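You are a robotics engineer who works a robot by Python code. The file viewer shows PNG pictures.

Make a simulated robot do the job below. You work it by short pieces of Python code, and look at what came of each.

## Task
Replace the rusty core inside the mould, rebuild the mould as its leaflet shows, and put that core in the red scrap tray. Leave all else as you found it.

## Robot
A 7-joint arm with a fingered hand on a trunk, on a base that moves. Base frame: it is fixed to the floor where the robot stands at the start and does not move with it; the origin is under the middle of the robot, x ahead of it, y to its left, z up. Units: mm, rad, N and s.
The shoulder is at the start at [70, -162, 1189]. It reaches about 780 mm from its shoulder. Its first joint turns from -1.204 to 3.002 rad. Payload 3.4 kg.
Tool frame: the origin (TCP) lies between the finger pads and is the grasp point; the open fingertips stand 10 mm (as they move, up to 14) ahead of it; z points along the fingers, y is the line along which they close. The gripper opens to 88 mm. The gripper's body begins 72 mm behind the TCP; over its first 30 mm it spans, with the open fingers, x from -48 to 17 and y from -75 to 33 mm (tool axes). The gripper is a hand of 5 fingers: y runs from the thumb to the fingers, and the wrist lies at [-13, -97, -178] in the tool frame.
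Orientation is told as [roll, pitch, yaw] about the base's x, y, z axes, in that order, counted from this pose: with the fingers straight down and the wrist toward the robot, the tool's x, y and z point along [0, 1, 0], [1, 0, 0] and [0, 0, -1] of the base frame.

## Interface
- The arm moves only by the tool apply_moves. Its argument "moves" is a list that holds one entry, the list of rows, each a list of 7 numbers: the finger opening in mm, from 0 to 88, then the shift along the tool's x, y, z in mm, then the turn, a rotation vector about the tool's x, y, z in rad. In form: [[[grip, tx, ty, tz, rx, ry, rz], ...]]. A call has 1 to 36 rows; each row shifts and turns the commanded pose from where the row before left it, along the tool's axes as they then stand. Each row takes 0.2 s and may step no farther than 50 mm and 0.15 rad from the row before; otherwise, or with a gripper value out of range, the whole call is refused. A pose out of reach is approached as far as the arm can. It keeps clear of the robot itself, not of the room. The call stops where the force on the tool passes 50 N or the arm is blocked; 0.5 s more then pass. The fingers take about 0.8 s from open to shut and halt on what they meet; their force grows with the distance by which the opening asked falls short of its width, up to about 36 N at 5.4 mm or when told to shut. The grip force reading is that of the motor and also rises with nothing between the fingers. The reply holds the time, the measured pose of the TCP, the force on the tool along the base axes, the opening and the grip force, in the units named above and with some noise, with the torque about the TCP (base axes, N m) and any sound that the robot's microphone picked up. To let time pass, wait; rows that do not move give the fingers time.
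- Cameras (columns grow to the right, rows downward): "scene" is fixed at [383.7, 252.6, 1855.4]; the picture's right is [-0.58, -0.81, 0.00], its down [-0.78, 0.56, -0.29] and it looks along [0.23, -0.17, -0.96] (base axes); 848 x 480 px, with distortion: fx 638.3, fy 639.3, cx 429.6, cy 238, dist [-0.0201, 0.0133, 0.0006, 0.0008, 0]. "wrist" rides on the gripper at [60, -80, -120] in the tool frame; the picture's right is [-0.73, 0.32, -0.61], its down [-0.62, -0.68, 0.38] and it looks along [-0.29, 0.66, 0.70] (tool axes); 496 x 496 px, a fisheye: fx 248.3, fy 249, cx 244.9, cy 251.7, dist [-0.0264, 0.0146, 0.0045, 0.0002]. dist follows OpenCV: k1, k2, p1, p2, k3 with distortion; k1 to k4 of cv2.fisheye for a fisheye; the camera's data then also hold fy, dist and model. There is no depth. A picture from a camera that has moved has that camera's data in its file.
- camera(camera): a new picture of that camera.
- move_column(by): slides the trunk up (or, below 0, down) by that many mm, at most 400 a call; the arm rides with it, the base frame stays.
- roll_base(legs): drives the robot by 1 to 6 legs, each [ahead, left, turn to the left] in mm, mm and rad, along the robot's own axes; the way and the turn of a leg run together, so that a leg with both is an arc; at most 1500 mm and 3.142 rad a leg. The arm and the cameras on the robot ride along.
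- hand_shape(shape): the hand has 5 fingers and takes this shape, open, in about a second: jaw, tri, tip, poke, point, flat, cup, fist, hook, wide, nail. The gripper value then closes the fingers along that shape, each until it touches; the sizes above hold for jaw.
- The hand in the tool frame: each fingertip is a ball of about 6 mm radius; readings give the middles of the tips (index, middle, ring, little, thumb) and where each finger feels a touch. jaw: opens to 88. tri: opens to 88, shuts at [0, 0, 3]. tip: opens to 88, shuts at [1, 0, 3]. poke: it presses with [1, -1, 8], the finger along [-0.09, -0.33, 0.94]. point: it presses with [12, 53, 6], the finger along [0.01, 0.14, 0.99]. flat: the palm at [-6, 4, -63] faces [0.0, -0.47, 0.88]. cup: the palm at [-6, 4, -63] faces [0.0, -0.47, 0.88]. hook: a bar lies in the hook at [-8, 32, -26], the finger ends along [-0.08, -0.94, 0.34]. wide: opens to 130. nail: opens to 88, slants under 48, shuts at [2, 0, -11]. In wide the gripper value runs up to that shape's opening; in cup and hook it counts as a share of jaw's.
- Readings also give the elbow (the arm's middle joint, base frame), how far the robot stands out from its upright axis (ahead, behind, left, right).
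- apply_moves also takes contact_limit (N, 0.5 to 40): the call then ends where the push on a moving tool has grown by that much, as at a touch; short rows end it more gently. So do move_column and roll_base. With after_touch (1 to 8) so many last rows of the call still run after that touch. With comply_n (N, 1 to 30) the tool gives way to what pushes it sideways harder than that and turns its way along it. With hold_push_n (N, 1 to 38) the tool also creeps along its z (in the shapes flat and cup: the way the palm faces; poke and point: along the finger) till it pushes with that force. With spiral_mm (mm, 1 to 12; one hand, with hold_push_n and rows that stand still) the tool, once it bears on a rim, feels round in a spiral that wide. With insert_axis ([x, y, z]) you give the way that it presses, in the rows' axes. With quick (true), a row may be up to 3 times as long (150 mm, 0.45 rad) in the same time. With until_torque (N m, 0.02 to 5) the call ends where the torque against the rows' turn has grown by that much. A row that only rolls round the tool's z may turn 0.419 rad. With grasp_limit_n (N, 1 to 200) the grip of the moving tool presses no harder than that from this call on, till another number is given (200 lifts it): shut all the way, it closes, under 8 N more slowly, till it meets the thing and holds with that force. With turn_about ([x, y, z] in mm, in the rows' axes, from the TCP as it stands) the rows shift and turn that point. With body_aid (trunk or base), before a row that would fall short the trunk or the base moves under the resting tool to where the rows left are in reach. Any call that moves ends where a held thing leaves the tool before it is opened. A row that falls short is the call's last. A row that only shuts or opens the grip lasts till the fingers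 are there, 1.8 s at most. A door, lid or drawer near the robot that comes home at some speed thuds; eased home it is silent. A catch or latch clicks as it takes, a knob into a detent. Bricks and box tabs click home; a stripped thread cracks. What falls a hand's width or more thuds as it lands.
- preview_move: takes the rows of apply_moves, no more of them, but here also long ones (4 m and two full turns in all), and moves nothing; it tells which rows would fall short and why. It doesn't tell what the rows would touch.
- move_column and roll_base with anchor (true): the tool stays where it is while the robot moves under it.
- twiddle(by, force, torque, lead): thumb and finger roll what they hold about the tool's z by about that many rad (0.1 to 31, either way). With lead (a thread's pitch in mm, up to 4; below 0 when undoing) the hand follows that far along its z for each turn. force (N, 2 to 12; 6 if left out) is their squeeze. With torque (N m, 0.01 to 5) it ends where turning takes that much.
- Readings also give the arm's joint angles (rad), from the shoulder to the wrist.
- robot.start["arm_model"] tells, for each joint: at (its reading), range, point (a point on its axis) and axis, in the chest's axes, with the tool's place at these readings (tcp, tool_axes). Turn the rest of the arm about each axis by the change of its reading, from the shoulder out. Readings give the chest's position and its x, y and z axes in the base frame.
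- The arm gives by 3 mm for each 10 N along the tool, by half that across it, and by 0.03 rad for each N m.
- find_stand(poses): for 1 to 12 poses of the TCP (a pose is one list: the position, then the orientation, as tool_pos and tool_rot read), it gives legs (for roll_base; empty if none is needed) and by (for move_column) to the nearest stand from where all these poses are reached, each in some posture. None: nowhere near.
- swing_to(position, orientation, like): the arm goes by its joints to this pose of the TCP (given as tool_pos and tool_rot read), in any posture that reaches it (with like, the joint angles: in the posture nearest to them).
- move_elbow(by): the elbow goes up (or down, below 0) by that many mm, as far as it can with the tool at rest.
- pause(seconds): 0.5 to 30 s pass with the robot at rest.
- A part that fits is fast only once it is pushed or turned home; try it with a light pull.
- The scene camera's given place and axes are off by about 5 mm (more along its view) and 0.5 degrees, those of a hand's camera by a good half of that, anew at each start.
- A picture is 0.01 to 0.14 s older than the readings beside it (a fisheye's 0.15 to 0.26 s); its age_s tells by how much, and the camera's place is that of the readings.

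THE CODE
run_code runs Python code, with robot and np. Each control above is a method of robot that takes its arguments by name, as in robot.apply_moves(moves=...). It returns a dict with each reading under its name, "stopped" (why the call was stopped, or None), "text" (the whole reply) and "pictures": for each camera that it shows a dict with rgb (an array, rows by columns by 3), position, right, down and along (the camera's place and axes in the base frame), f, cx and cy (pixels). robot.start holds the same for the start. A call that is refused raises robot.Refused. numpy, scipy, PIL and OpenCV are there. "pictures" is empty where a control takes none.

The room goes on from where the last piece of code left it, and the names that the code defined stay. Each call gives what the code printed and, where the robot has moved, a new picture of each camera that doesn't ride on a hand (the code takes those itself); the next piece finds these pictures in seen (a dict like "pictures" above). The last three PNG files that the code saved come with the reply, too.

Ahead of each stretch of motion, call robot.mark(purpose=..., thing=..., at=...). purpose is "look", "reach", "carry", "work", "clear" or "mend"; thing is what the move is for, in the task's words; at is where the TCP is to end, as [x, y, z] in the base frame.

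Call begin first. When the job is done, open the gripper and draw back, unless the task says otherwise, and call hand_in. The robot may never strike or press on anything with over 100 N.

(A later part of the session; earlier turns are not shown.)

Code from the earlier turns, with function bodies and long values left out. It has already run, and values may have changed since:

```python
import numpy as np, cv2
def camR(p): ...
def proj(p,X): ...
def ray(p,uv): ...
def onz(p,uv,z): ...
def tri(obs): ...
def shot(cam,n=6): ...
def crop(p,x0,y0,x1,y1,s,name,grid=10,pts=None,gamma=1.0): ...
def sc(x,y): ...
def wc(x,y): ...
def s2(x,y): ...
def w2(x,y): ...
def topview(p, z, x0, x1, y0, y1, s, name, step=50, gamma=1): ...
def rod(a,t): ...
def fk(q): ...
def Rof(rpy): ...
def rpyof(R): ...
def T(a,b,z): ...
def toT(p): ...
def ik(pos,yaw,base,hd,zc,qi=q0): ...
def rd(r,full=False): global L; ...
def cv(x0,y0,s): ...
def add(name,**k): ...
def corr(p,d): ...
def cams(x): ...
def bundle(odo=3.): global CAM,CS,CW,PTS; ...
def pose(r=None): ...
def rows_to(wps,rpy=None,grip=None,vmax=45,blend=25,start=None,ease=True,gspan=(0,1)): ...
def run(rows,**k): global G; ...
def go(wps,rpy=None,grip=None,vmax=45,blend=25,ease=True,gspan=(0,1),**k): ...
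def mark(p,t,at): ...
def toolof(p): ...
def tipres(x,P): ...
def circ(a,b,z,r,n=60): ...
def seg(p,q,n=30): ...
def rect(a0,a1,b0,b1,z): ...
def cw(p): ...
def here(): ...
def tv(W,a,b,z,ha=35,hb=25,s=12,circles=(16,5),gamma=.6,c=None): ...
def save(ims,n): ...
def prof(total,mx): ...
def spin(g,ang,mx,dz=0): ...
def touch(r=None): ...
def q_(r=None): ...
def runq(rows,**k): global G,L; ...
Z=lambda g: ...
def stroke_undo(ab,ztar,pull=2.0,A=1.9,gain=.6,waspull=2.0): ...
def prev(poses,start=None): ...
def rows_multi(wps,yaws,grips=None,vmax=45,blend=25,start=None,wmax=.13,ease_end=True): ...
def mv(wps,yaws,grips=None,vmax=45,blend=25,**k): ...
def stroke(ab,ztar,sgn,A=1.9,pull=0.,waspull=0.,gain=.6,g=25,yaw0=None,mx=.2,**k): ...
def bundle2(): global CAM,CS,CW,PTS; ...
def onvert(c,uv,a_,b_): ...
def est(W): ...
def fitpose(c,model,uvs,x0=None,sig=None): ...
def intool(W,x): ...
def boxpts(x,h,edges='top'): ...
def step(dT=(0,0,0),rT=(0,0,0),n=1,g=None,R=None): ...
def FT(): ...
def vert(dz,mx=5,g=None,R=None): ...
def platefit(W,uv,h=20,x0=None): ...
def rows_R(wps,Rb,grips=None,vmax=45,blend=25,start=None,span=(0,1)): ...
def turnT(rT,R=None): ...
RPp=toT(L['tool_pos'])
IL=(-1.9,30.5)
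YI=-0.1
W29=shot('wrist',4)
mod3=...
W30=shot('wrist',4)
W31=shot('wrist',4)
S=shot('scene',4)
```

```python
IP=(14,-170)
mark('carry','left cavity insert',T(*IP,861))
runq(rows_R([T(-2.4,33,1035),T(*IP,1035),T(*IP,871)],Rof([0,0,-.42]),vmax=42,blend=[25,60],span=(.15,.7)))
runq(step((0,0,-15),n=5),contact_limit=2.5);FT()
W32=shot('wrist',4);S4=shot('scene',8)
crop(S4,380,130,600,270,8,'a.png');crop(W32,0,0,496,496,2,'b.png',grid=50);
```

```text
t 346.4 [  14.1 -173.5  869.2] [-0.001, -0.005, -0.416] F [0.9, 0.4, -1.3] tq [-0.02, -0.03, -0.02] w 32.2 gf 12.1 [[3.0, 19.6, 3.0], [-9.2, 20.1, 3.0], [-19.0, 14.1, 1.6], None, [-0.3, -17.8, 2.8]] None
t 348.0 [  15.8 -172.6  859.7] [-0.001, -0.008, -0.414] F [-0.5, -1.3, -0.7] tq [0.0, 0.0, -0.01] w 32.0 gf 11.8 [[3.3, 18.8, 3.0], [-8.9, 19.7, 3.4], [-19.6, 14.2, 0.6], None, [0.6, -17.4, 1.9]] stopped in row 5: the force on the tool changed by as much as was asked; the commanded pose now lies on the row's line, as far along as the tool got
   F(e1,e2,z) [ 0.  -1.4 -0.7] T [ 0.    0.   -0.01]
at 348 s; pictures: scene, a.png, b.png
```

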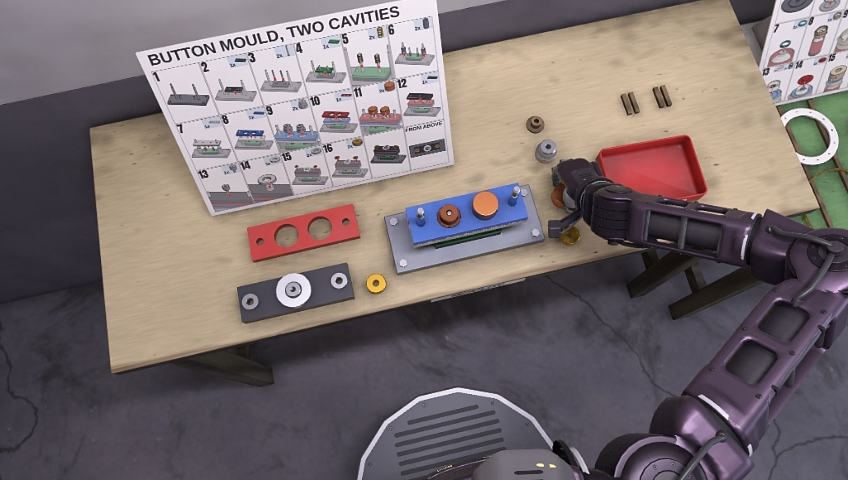

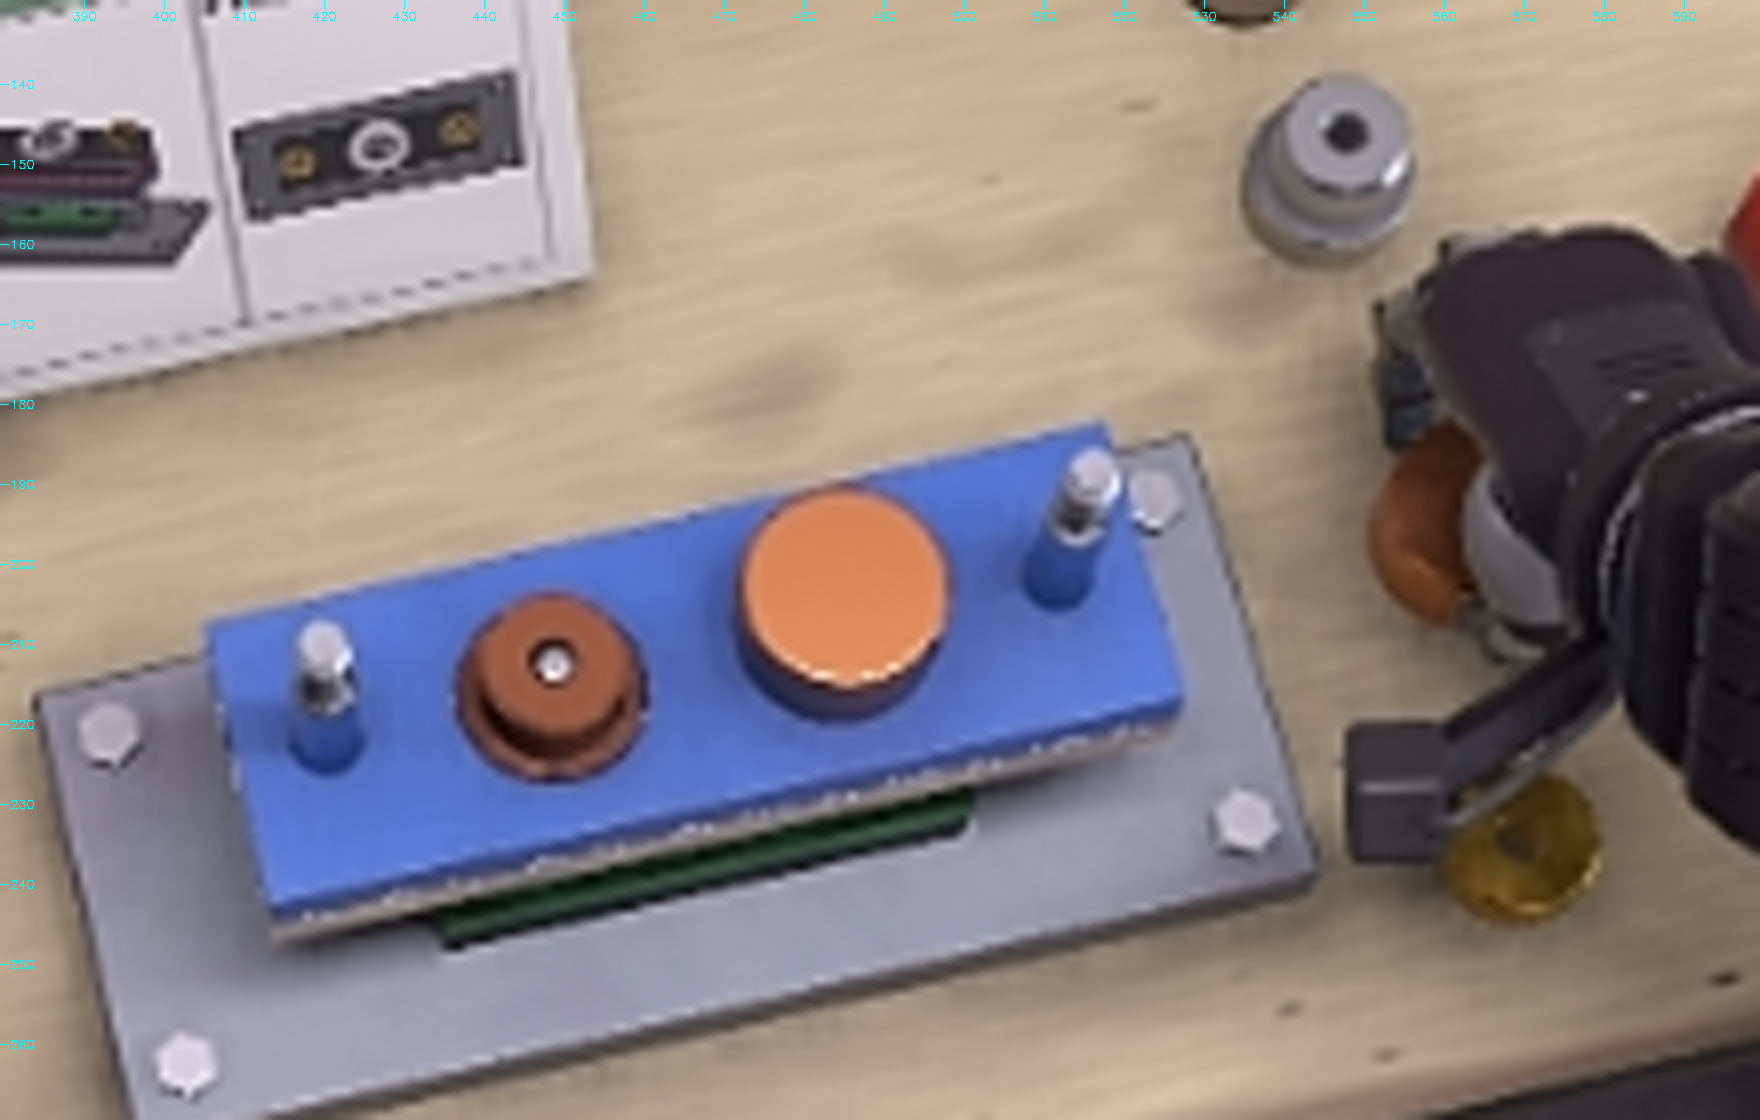

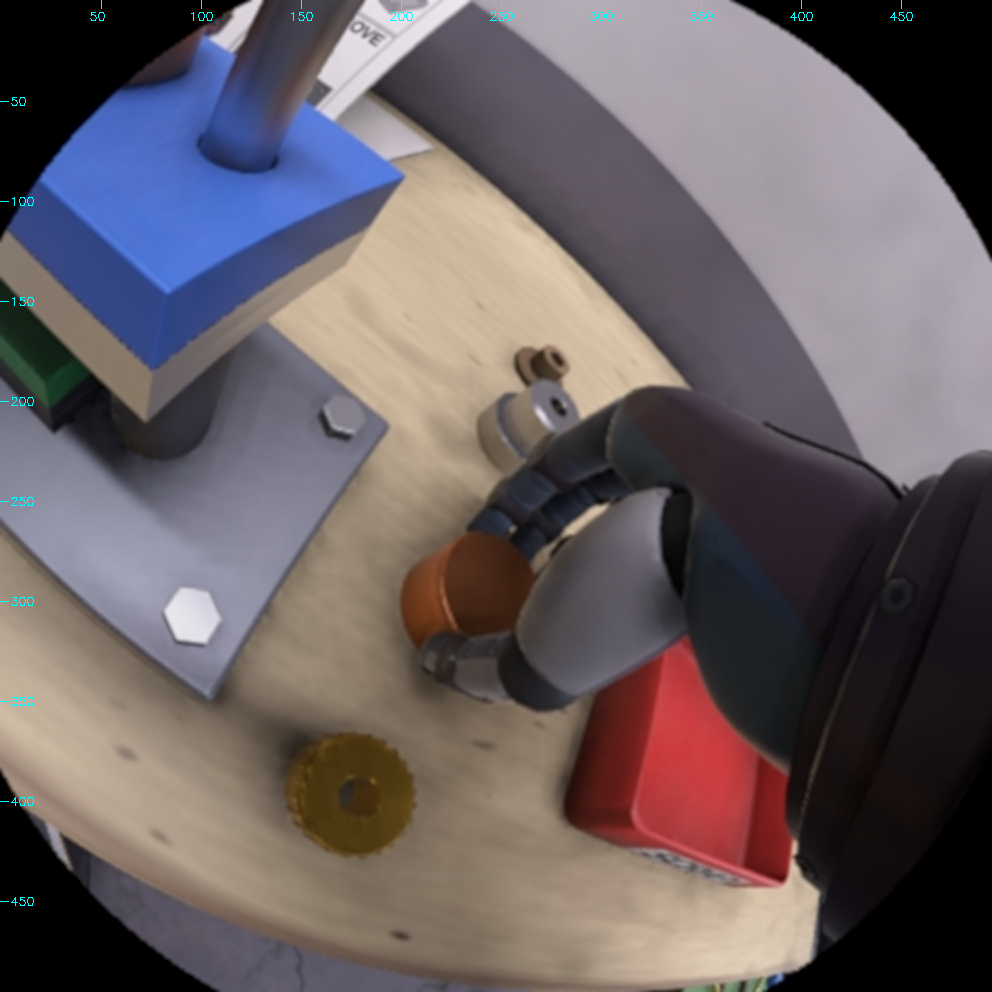

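```python
IPp=toT(L['tool_pos'])
mark('clear','left cavity insert',T(IPp[0],IPp[1],900))
runq(step((0,0,-0.6),g=52)+[Z(52)])
W33=shot('wrist',3)
CL=(-1.8,30.2)
mark('reach','rusty core',T(CL[0]-.6,CL[1]+2,949))
runq(rows_R([T(IPp[0],IPp[1],1025),T(CL[0]-.6,CL[1]+2,1025),T(CL[0]-.6,CL[1]+2,978)],Rof([0,0,YI]),grips=[52,44,44],blend=[70,25],span=(.3,.85))+[Z(44)]*3)
W34=shot('wrist',5)
mod4=list(boxpts(np.array([-1.9,2.3,936,0,0,-.003]),14))+circ(-1.6,74.6,992.8,4)+circ(-1.9,-69.7,992.8,4)+circ(*CL,953,13)+circ(*CL,936,17)+circ(*CL,953,4)
crop(W34,140,200,320,380,8,'a.png',gamma=.7,grid=20,pts=proj(cw(W34),mod4));print(toT(toolof(W34)[0]))
```

```text
t 349.2 [  16.4 -173.1  859.8] [-0.001, -0.008, -0.414] F [-0.4, -0.2, 0.2] tq [0.0, -0.04, 0.01] w 52.1 gf 0.0 None None
t 352.1 [ -3.7  36.1 978.3] [0.005, 0.0, -0.108] F [0.05, -0.1, -0.41] tq [-0.04, -0.01, 0.02] w 44.1 gf 0.1 None None
[ -2.68434602  34.65184982 976.63897115]
at 352 s; pictures: scene, a.png
```

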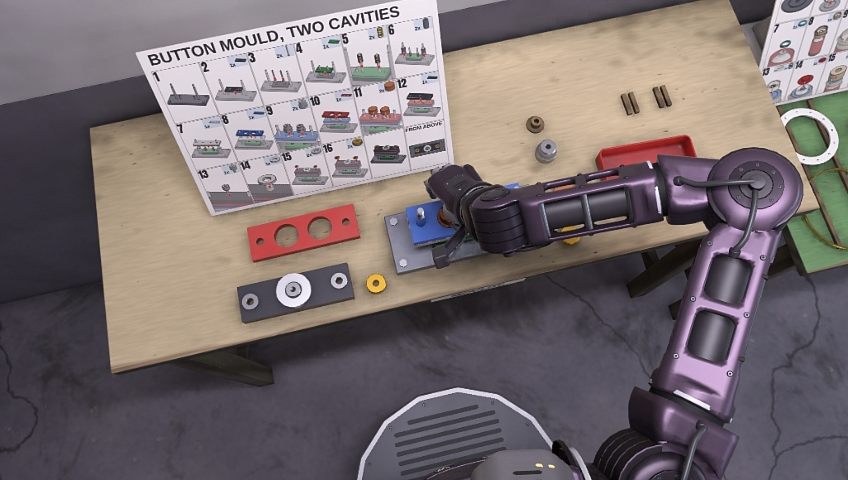

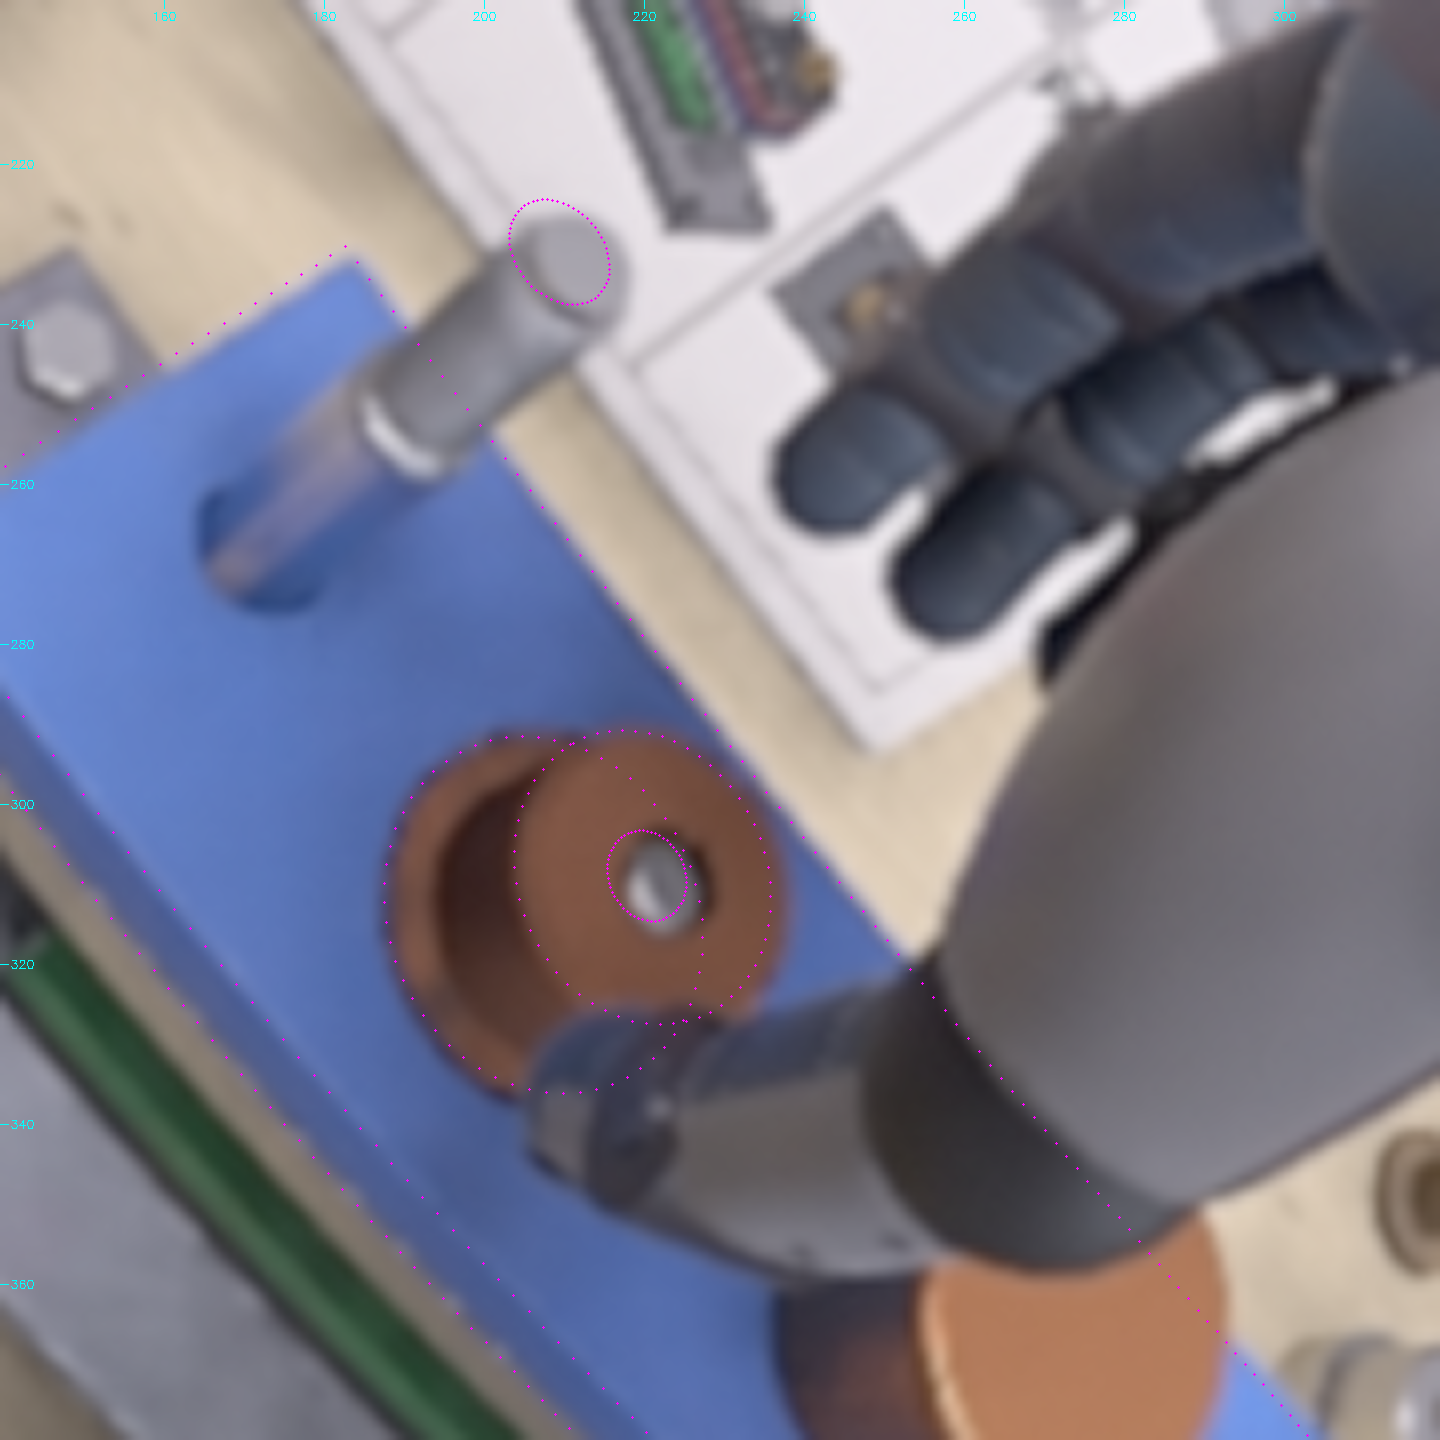

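```python
runq(step((0.2,-3.8,-5),g=43)+vert(-23.5,mx=10,g=41)+[Z(16),Z(16)],grasp_limit_n=12);FT()
W35=shot('wrist',4);r35=L
crop(W35,150,200,330,390,6,'a.png',gamma=.7,grid=20,pts=proj(cw(W35),mod4));print(toT(toolof(W35)[0]))
```

```text
t 354.7 [ -1.2  27.4 949. ] [0.003, 0.0, -0.108] F [-0.03, 0.34, -0.42] tq [0.01, -0.02, 0.02] w 21.8 gf 12.0 [[4.7, 14.4, 3.2], [-7.3, 12.7, 3.3], None, None, [0.1, -11.8, 2.1]] None
   F(e1,e2,z) [-0.2  0.3 -0.4] T [ 0.02 -0.01  0.02]
[ -3.01997238  29.10684014 949.00304815]
at 355 s; pictures: scene, a.png
```

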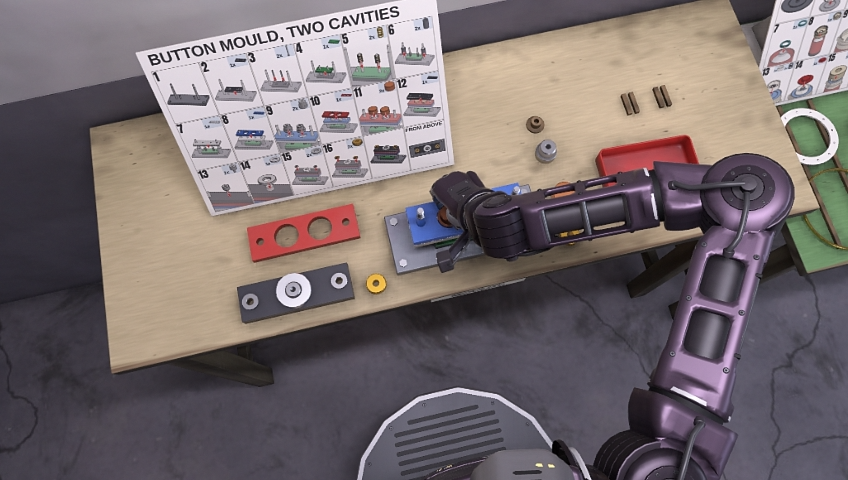

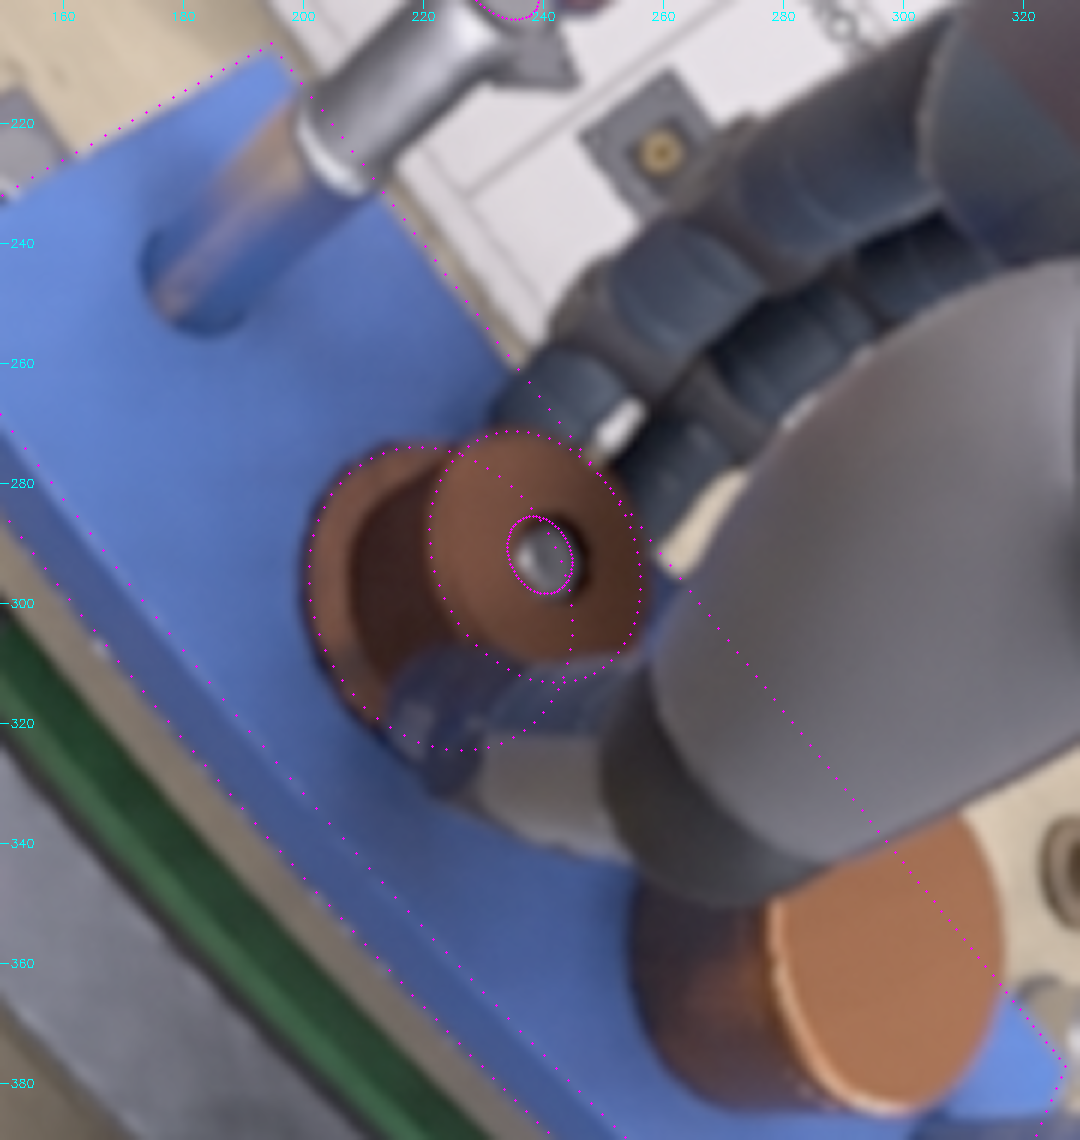

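```python
CP=(125,-243)
mark('carry','rusty core',T(*CP,868))
runq(vert(44,mx=5),contact_limit=8);FT()
W36=shot('wrist',4)
crop(W36,140,200,330,390,6,'a.png',gamma=.7,grid=20);print(toT(toolof(W36)[0]))
```

```text
t 357.2 [ -0.2  28.9 991.4] [0.003, 0.0, -0.108] F [0.0, -0.7, -2.3] tq [0.03, -0.03, -0.01] w 21.2 gf 12.1 [[3.3, 13.5, 2.9], [-7.3, 13.0, 3.8], None, None, [-0.2, -12.0, 2.1]] None
   F(e1,e2,z) [ 0.3 -0.6 -2.3] T [ 0.04 -0.02 -0.01]
[  0.08235164  28.57615707 992.03611327]
at 357 s; pictures: scene, a.png
```

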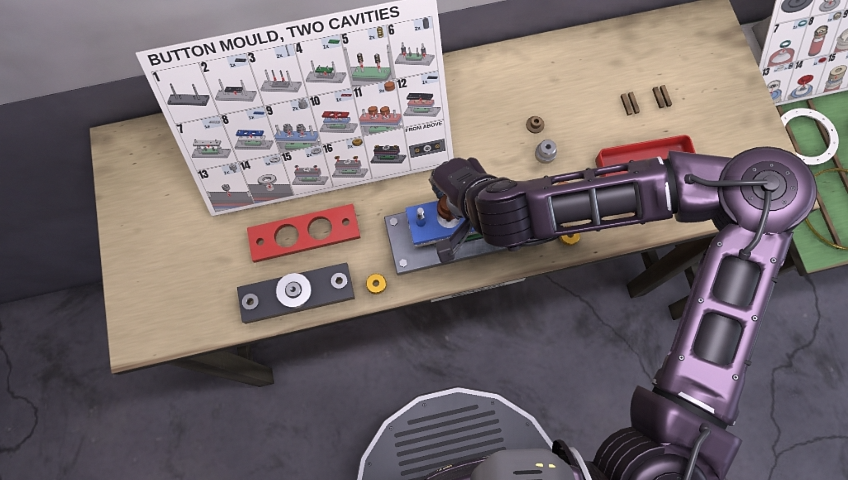

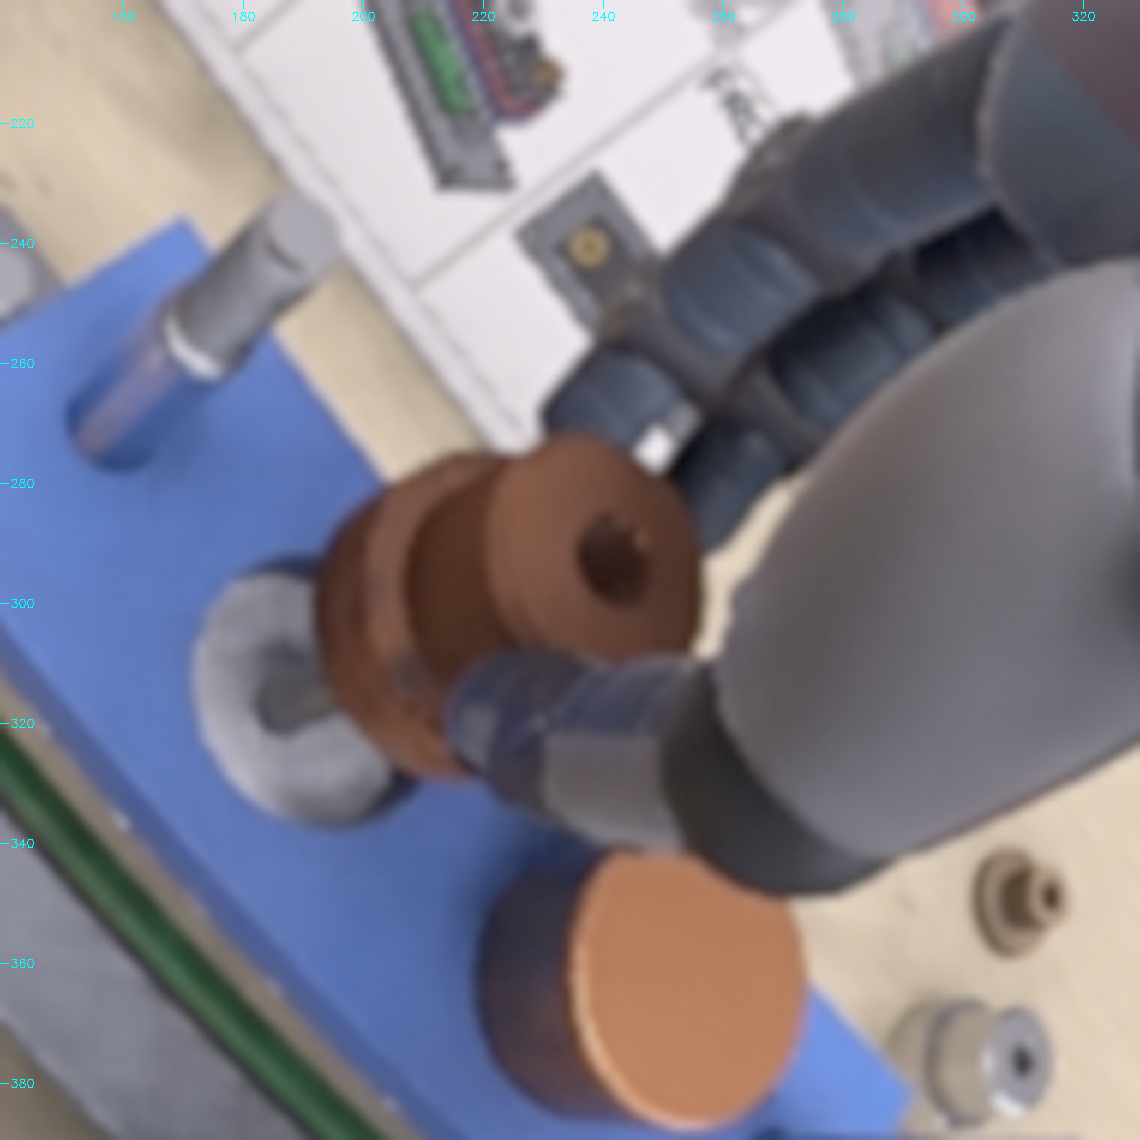

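```python
prev([(T(0,29,1035),-.1),(T(*CP,1030),-.42),(T(*CP,868),-.42),(T(100,-167,900),-.42),(T(100,-167,868),-.42)])
runq(rows_R([T(0,29,1038),T(*CP,1032),T(*CP,878)],Rof([0,0,-.42]),vmax=42,blend=[25,70],span=(.1,.7)))
runq(step((0,0,-15),n=5),contact_limit=3);FT()
W37=shot('wrist',4);S5=shot('scene',8)
crop(S5,380,130,600,270,8,'a.png');crop(W37,0,0,496,496,2,'b.png',grid=50);
```

```text
every row is in reach

t 361.2 [ 124.6 -239.7  879.8] [0.001, 0.004, -0.419] F [-0.1, 0.9, -2.3] tq [-0.02, 0.0, -0.01] w 22.0 gf 12.4 [[3.9, 14.9, 3.9], [-6.7, 12.7, 3.6], None, None, [0.2, -12.3, 2.7]] None
t 362.9 [ 123.8 -242.2  869.1] [0.001, 0.002, -0.419] F [0.0, 0.5, -0.3] tq [0.02, -0.03, 0.04] w 22.0 gf 12.1 [[3.1, 14.3, 2.4], [-7.5, 13.6, 1.7], None, None, [-0.3, -13.4, 2.1]] stopped in row 5: the force on the tool changed by as much as was asked; the commanded pose now lies on the row's line, as far along as the tool got
   F(e1,e2,z) [-0.2  0.5 -0.3] T [ 0.03 -0.02  0.04]
at 363 s; pictures: scene, a.png, b.png
```

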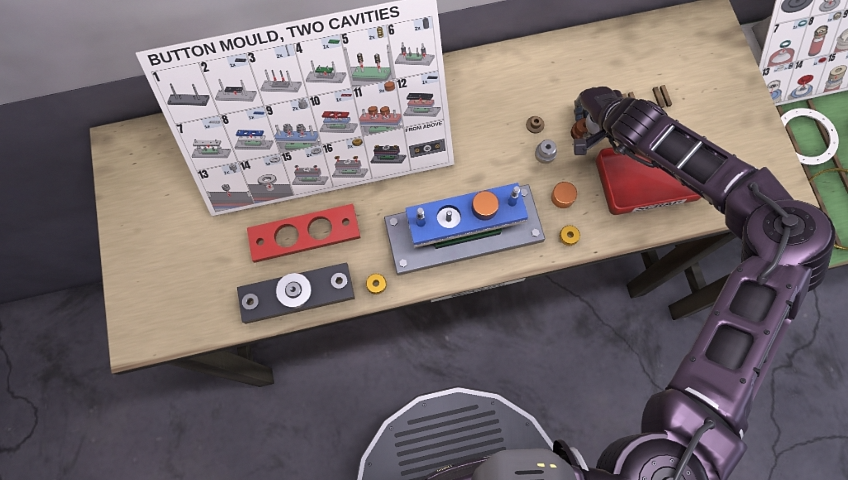

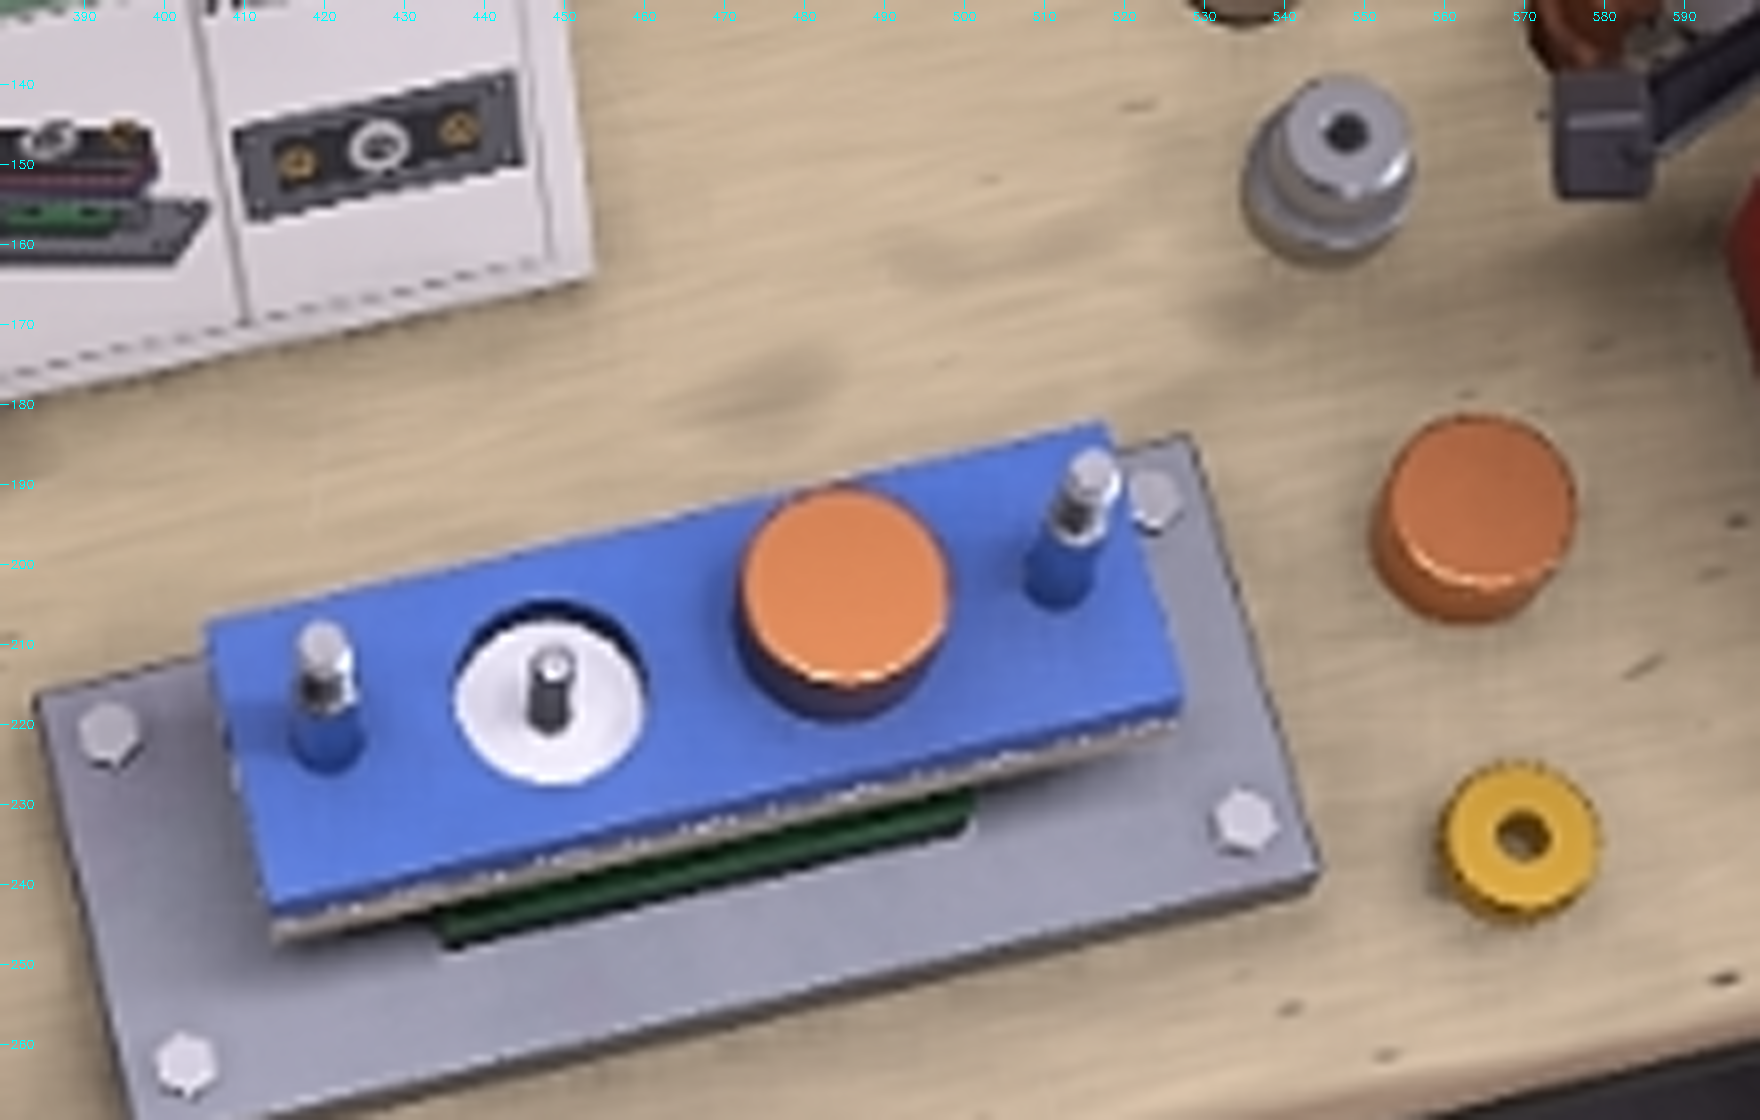

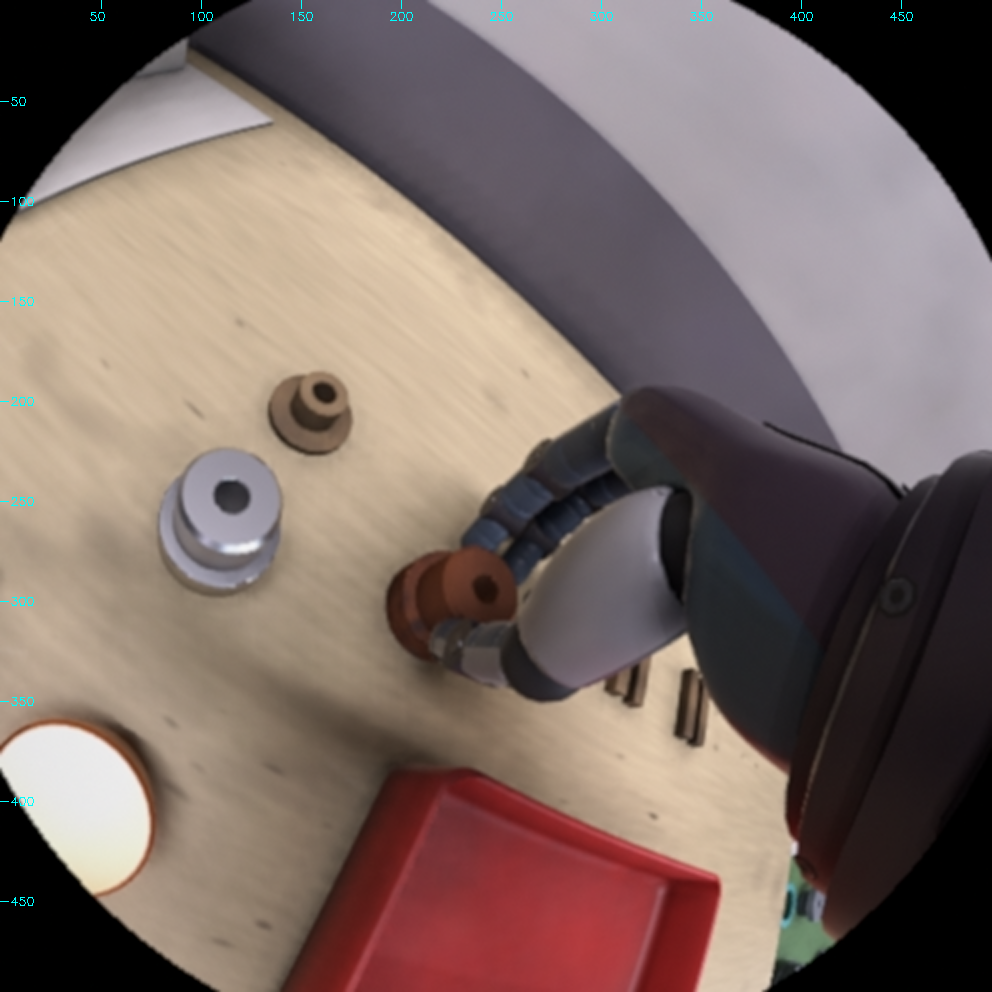

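```python
CPp=toT(L['tool_pos'])
print('new core',toT(onz(cw(W37),(115.7,247.8),873.5)),toT(toolof(W37)[0]))
mark('clear','rusty core',T(CPp[0],CPp[1],895))
runq(step((0,0,-0.4),g=40)+[Z(40)])
NC=(100.3,-169.4)
mark('reach','new core',T(NC[0]-1,NC[1]+1,869))
runq(rows_R([T(CPp[0],CPp[1],912),T(NC[0]-1,NC[1]+1,912),T(NC[0]-1,NC[1]+1,890)],Rof([0,0,-.42]),grips=[40,42,42],blend=[20,16],vmax=28,start=est(W37))+[Z(42)]*2)
W38=shot('wrist',4)
crop(W38,150,200,330,390,6,'a.png',gamma=.7,grid=20,pts=proj(cw(W38),circ(*NC,873.5,13)+circ(*NC,873.5,4)+circ(*NC,856,17)+circ(*NC,842,17)));print(toT(toolof(W38)[0]))
```

```text
new core [ 100.36549859 -169.40314233  873.5       ] [ 123.7233385  -241.16184259  869.25233694]
t 364.2 [ 122.9 -242.3  867.6] [0.001, 0.004, -0.419] F [-0.9, 0.3, -0.4] tq [0.0, 0.0, 0.01] w 40.1 gf 0.0 None None
t 366.1 [  98.2 -168.1  890.1] [-0.002, -0.007, -0.42] F [0.02, 0.14, -0.24] tq [0.0, 0.0, 0.01] w 41.4 gf 0.1 None None
[  98.95083481 -168.60474783  889.82359196]
at 366 s; pictures: scene, a.png
```

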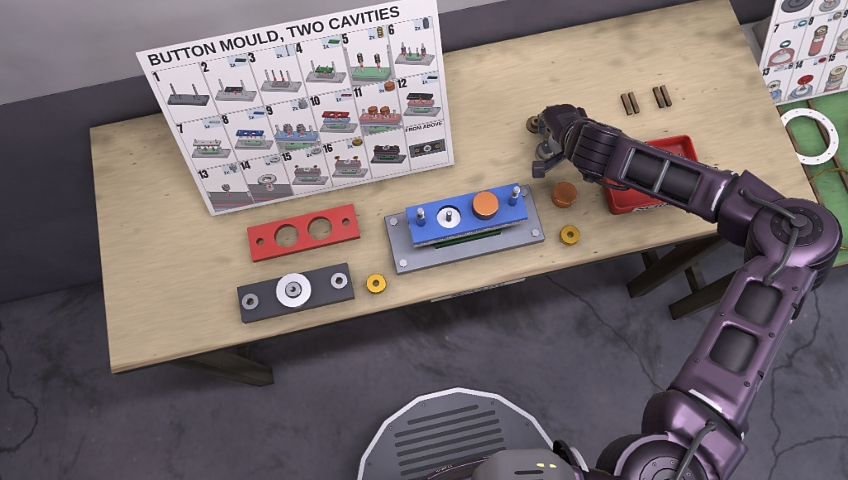

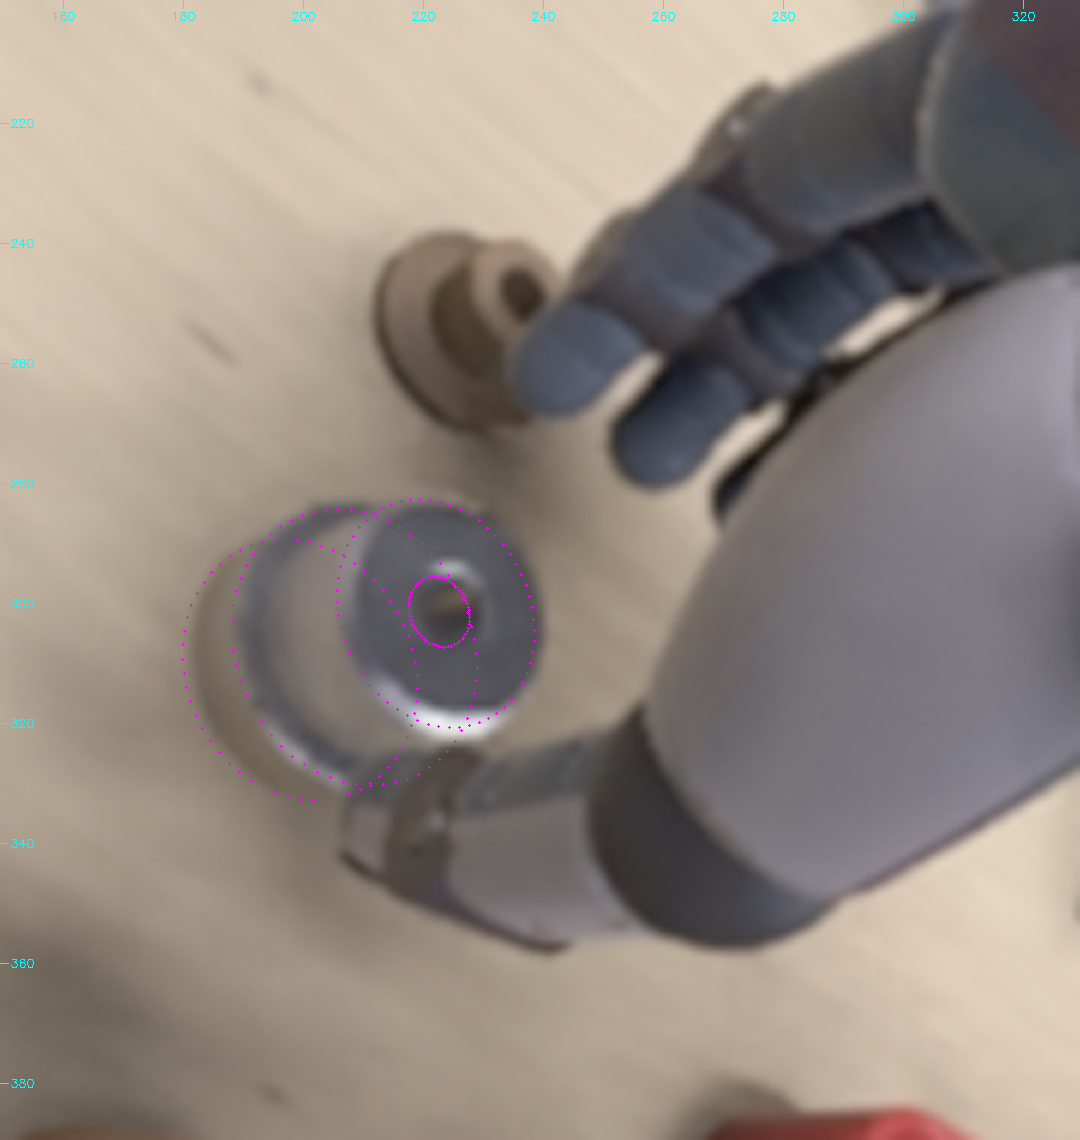

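```python
runq(step((0.3,-0.3,-4),g=41)+vert(-16.5,mx=8,g=40)+[Z(16),Z(16)],grasp_limit_n=14);FT()
W39=shot('wrist',4);print(toT(toolof(W39)[0]))
save([crop(W39,170,240,290,360,7,None,gamma=.7,grid=20),crop(W35,170,240,290,360,7,None,gamma=.7,grid=20)],'a.png')
```

```text
t 368.5 [ 100.  -168.2  870.7] [-0.002, -0.007, -0.42] F [-0.2, 0.49, 0.37] tq [-0.03, 0.01, 0.0] w 20.3 gf 13.8 [[2.6, 13.5, 4.4], [-8.0, 13.5, 2.7], None, None, [-0.8, -12.8, 2.7]] None
   F(e1,e2,z) [-0.4  0.4  0.4] T [-0.03 -0.    0.  ]
[  99.16842121 -167.61730452  869.80127524]
at 369 s; pictures: scene, a.png
```

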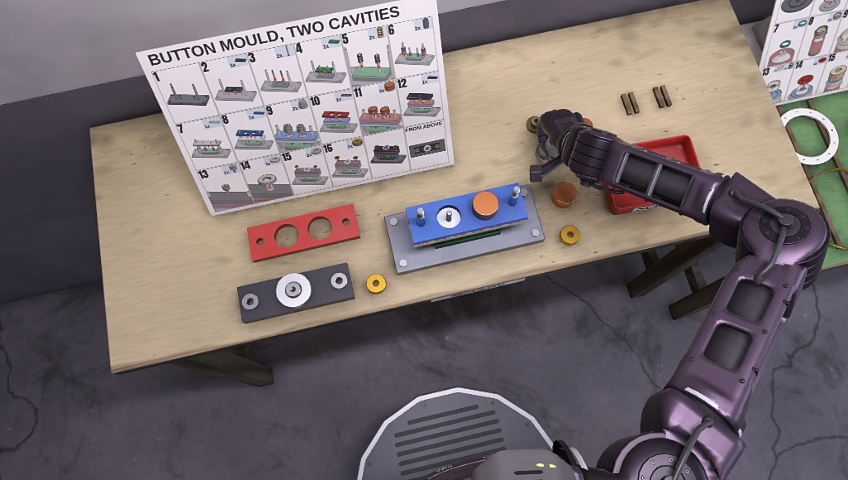

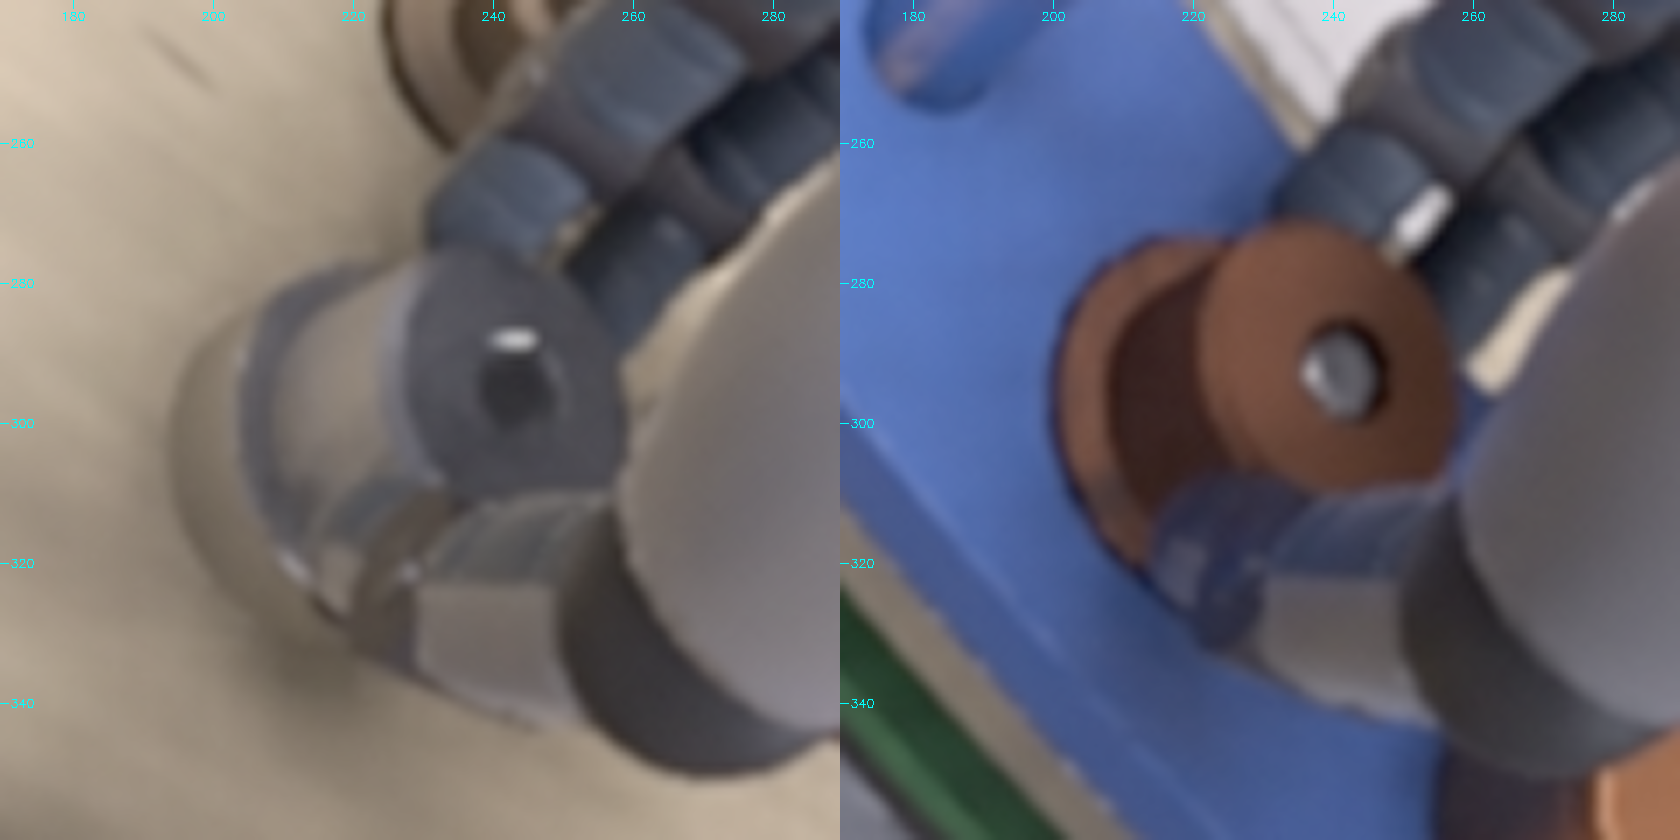

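```python
mark('carry','new core',T(-2.8,31.5,950))
p=toT(est(W39)[0])
rows=rows_R([T(p[0],p[1],1038),T(-2.8,31.5,1038),T(-2.8,31.5,1008)],Rof([0,0,YI]),blend=[70,18],vmax=42,span=(.3,.85),start=est(W39))
runq(rows+vert(-21,mx=6,R=Rof([0,0,YI]))+[Z(16)]*3)
W40=shot('wrist',6);print(toT(toolof(W40)[0]))
crop(W40,100,200,350,430,7,'a.png',gamma=.7,grid=20,pts=proj(cw(W40),mod4[:-180]+circ(*CL,936,17.7)+circ(*CL,922,3)));
```

```text
t 372.6 [ -1.4  30.7 987.3] [0.0, 0.003, -0.1] F [0.31, -0.03, -1.79] tq [0.01, 0.0, -0.02] w 20.6 gf 14.1 [[3.3, 13.3, 3.2], [-9.3, 14.2, 2.3], None, None, [-1.4, -12.3, 1.8]] None
[ -1.86818892  30.69476938 986.53259816]
at 373 s; pictures: scene, a.png
```

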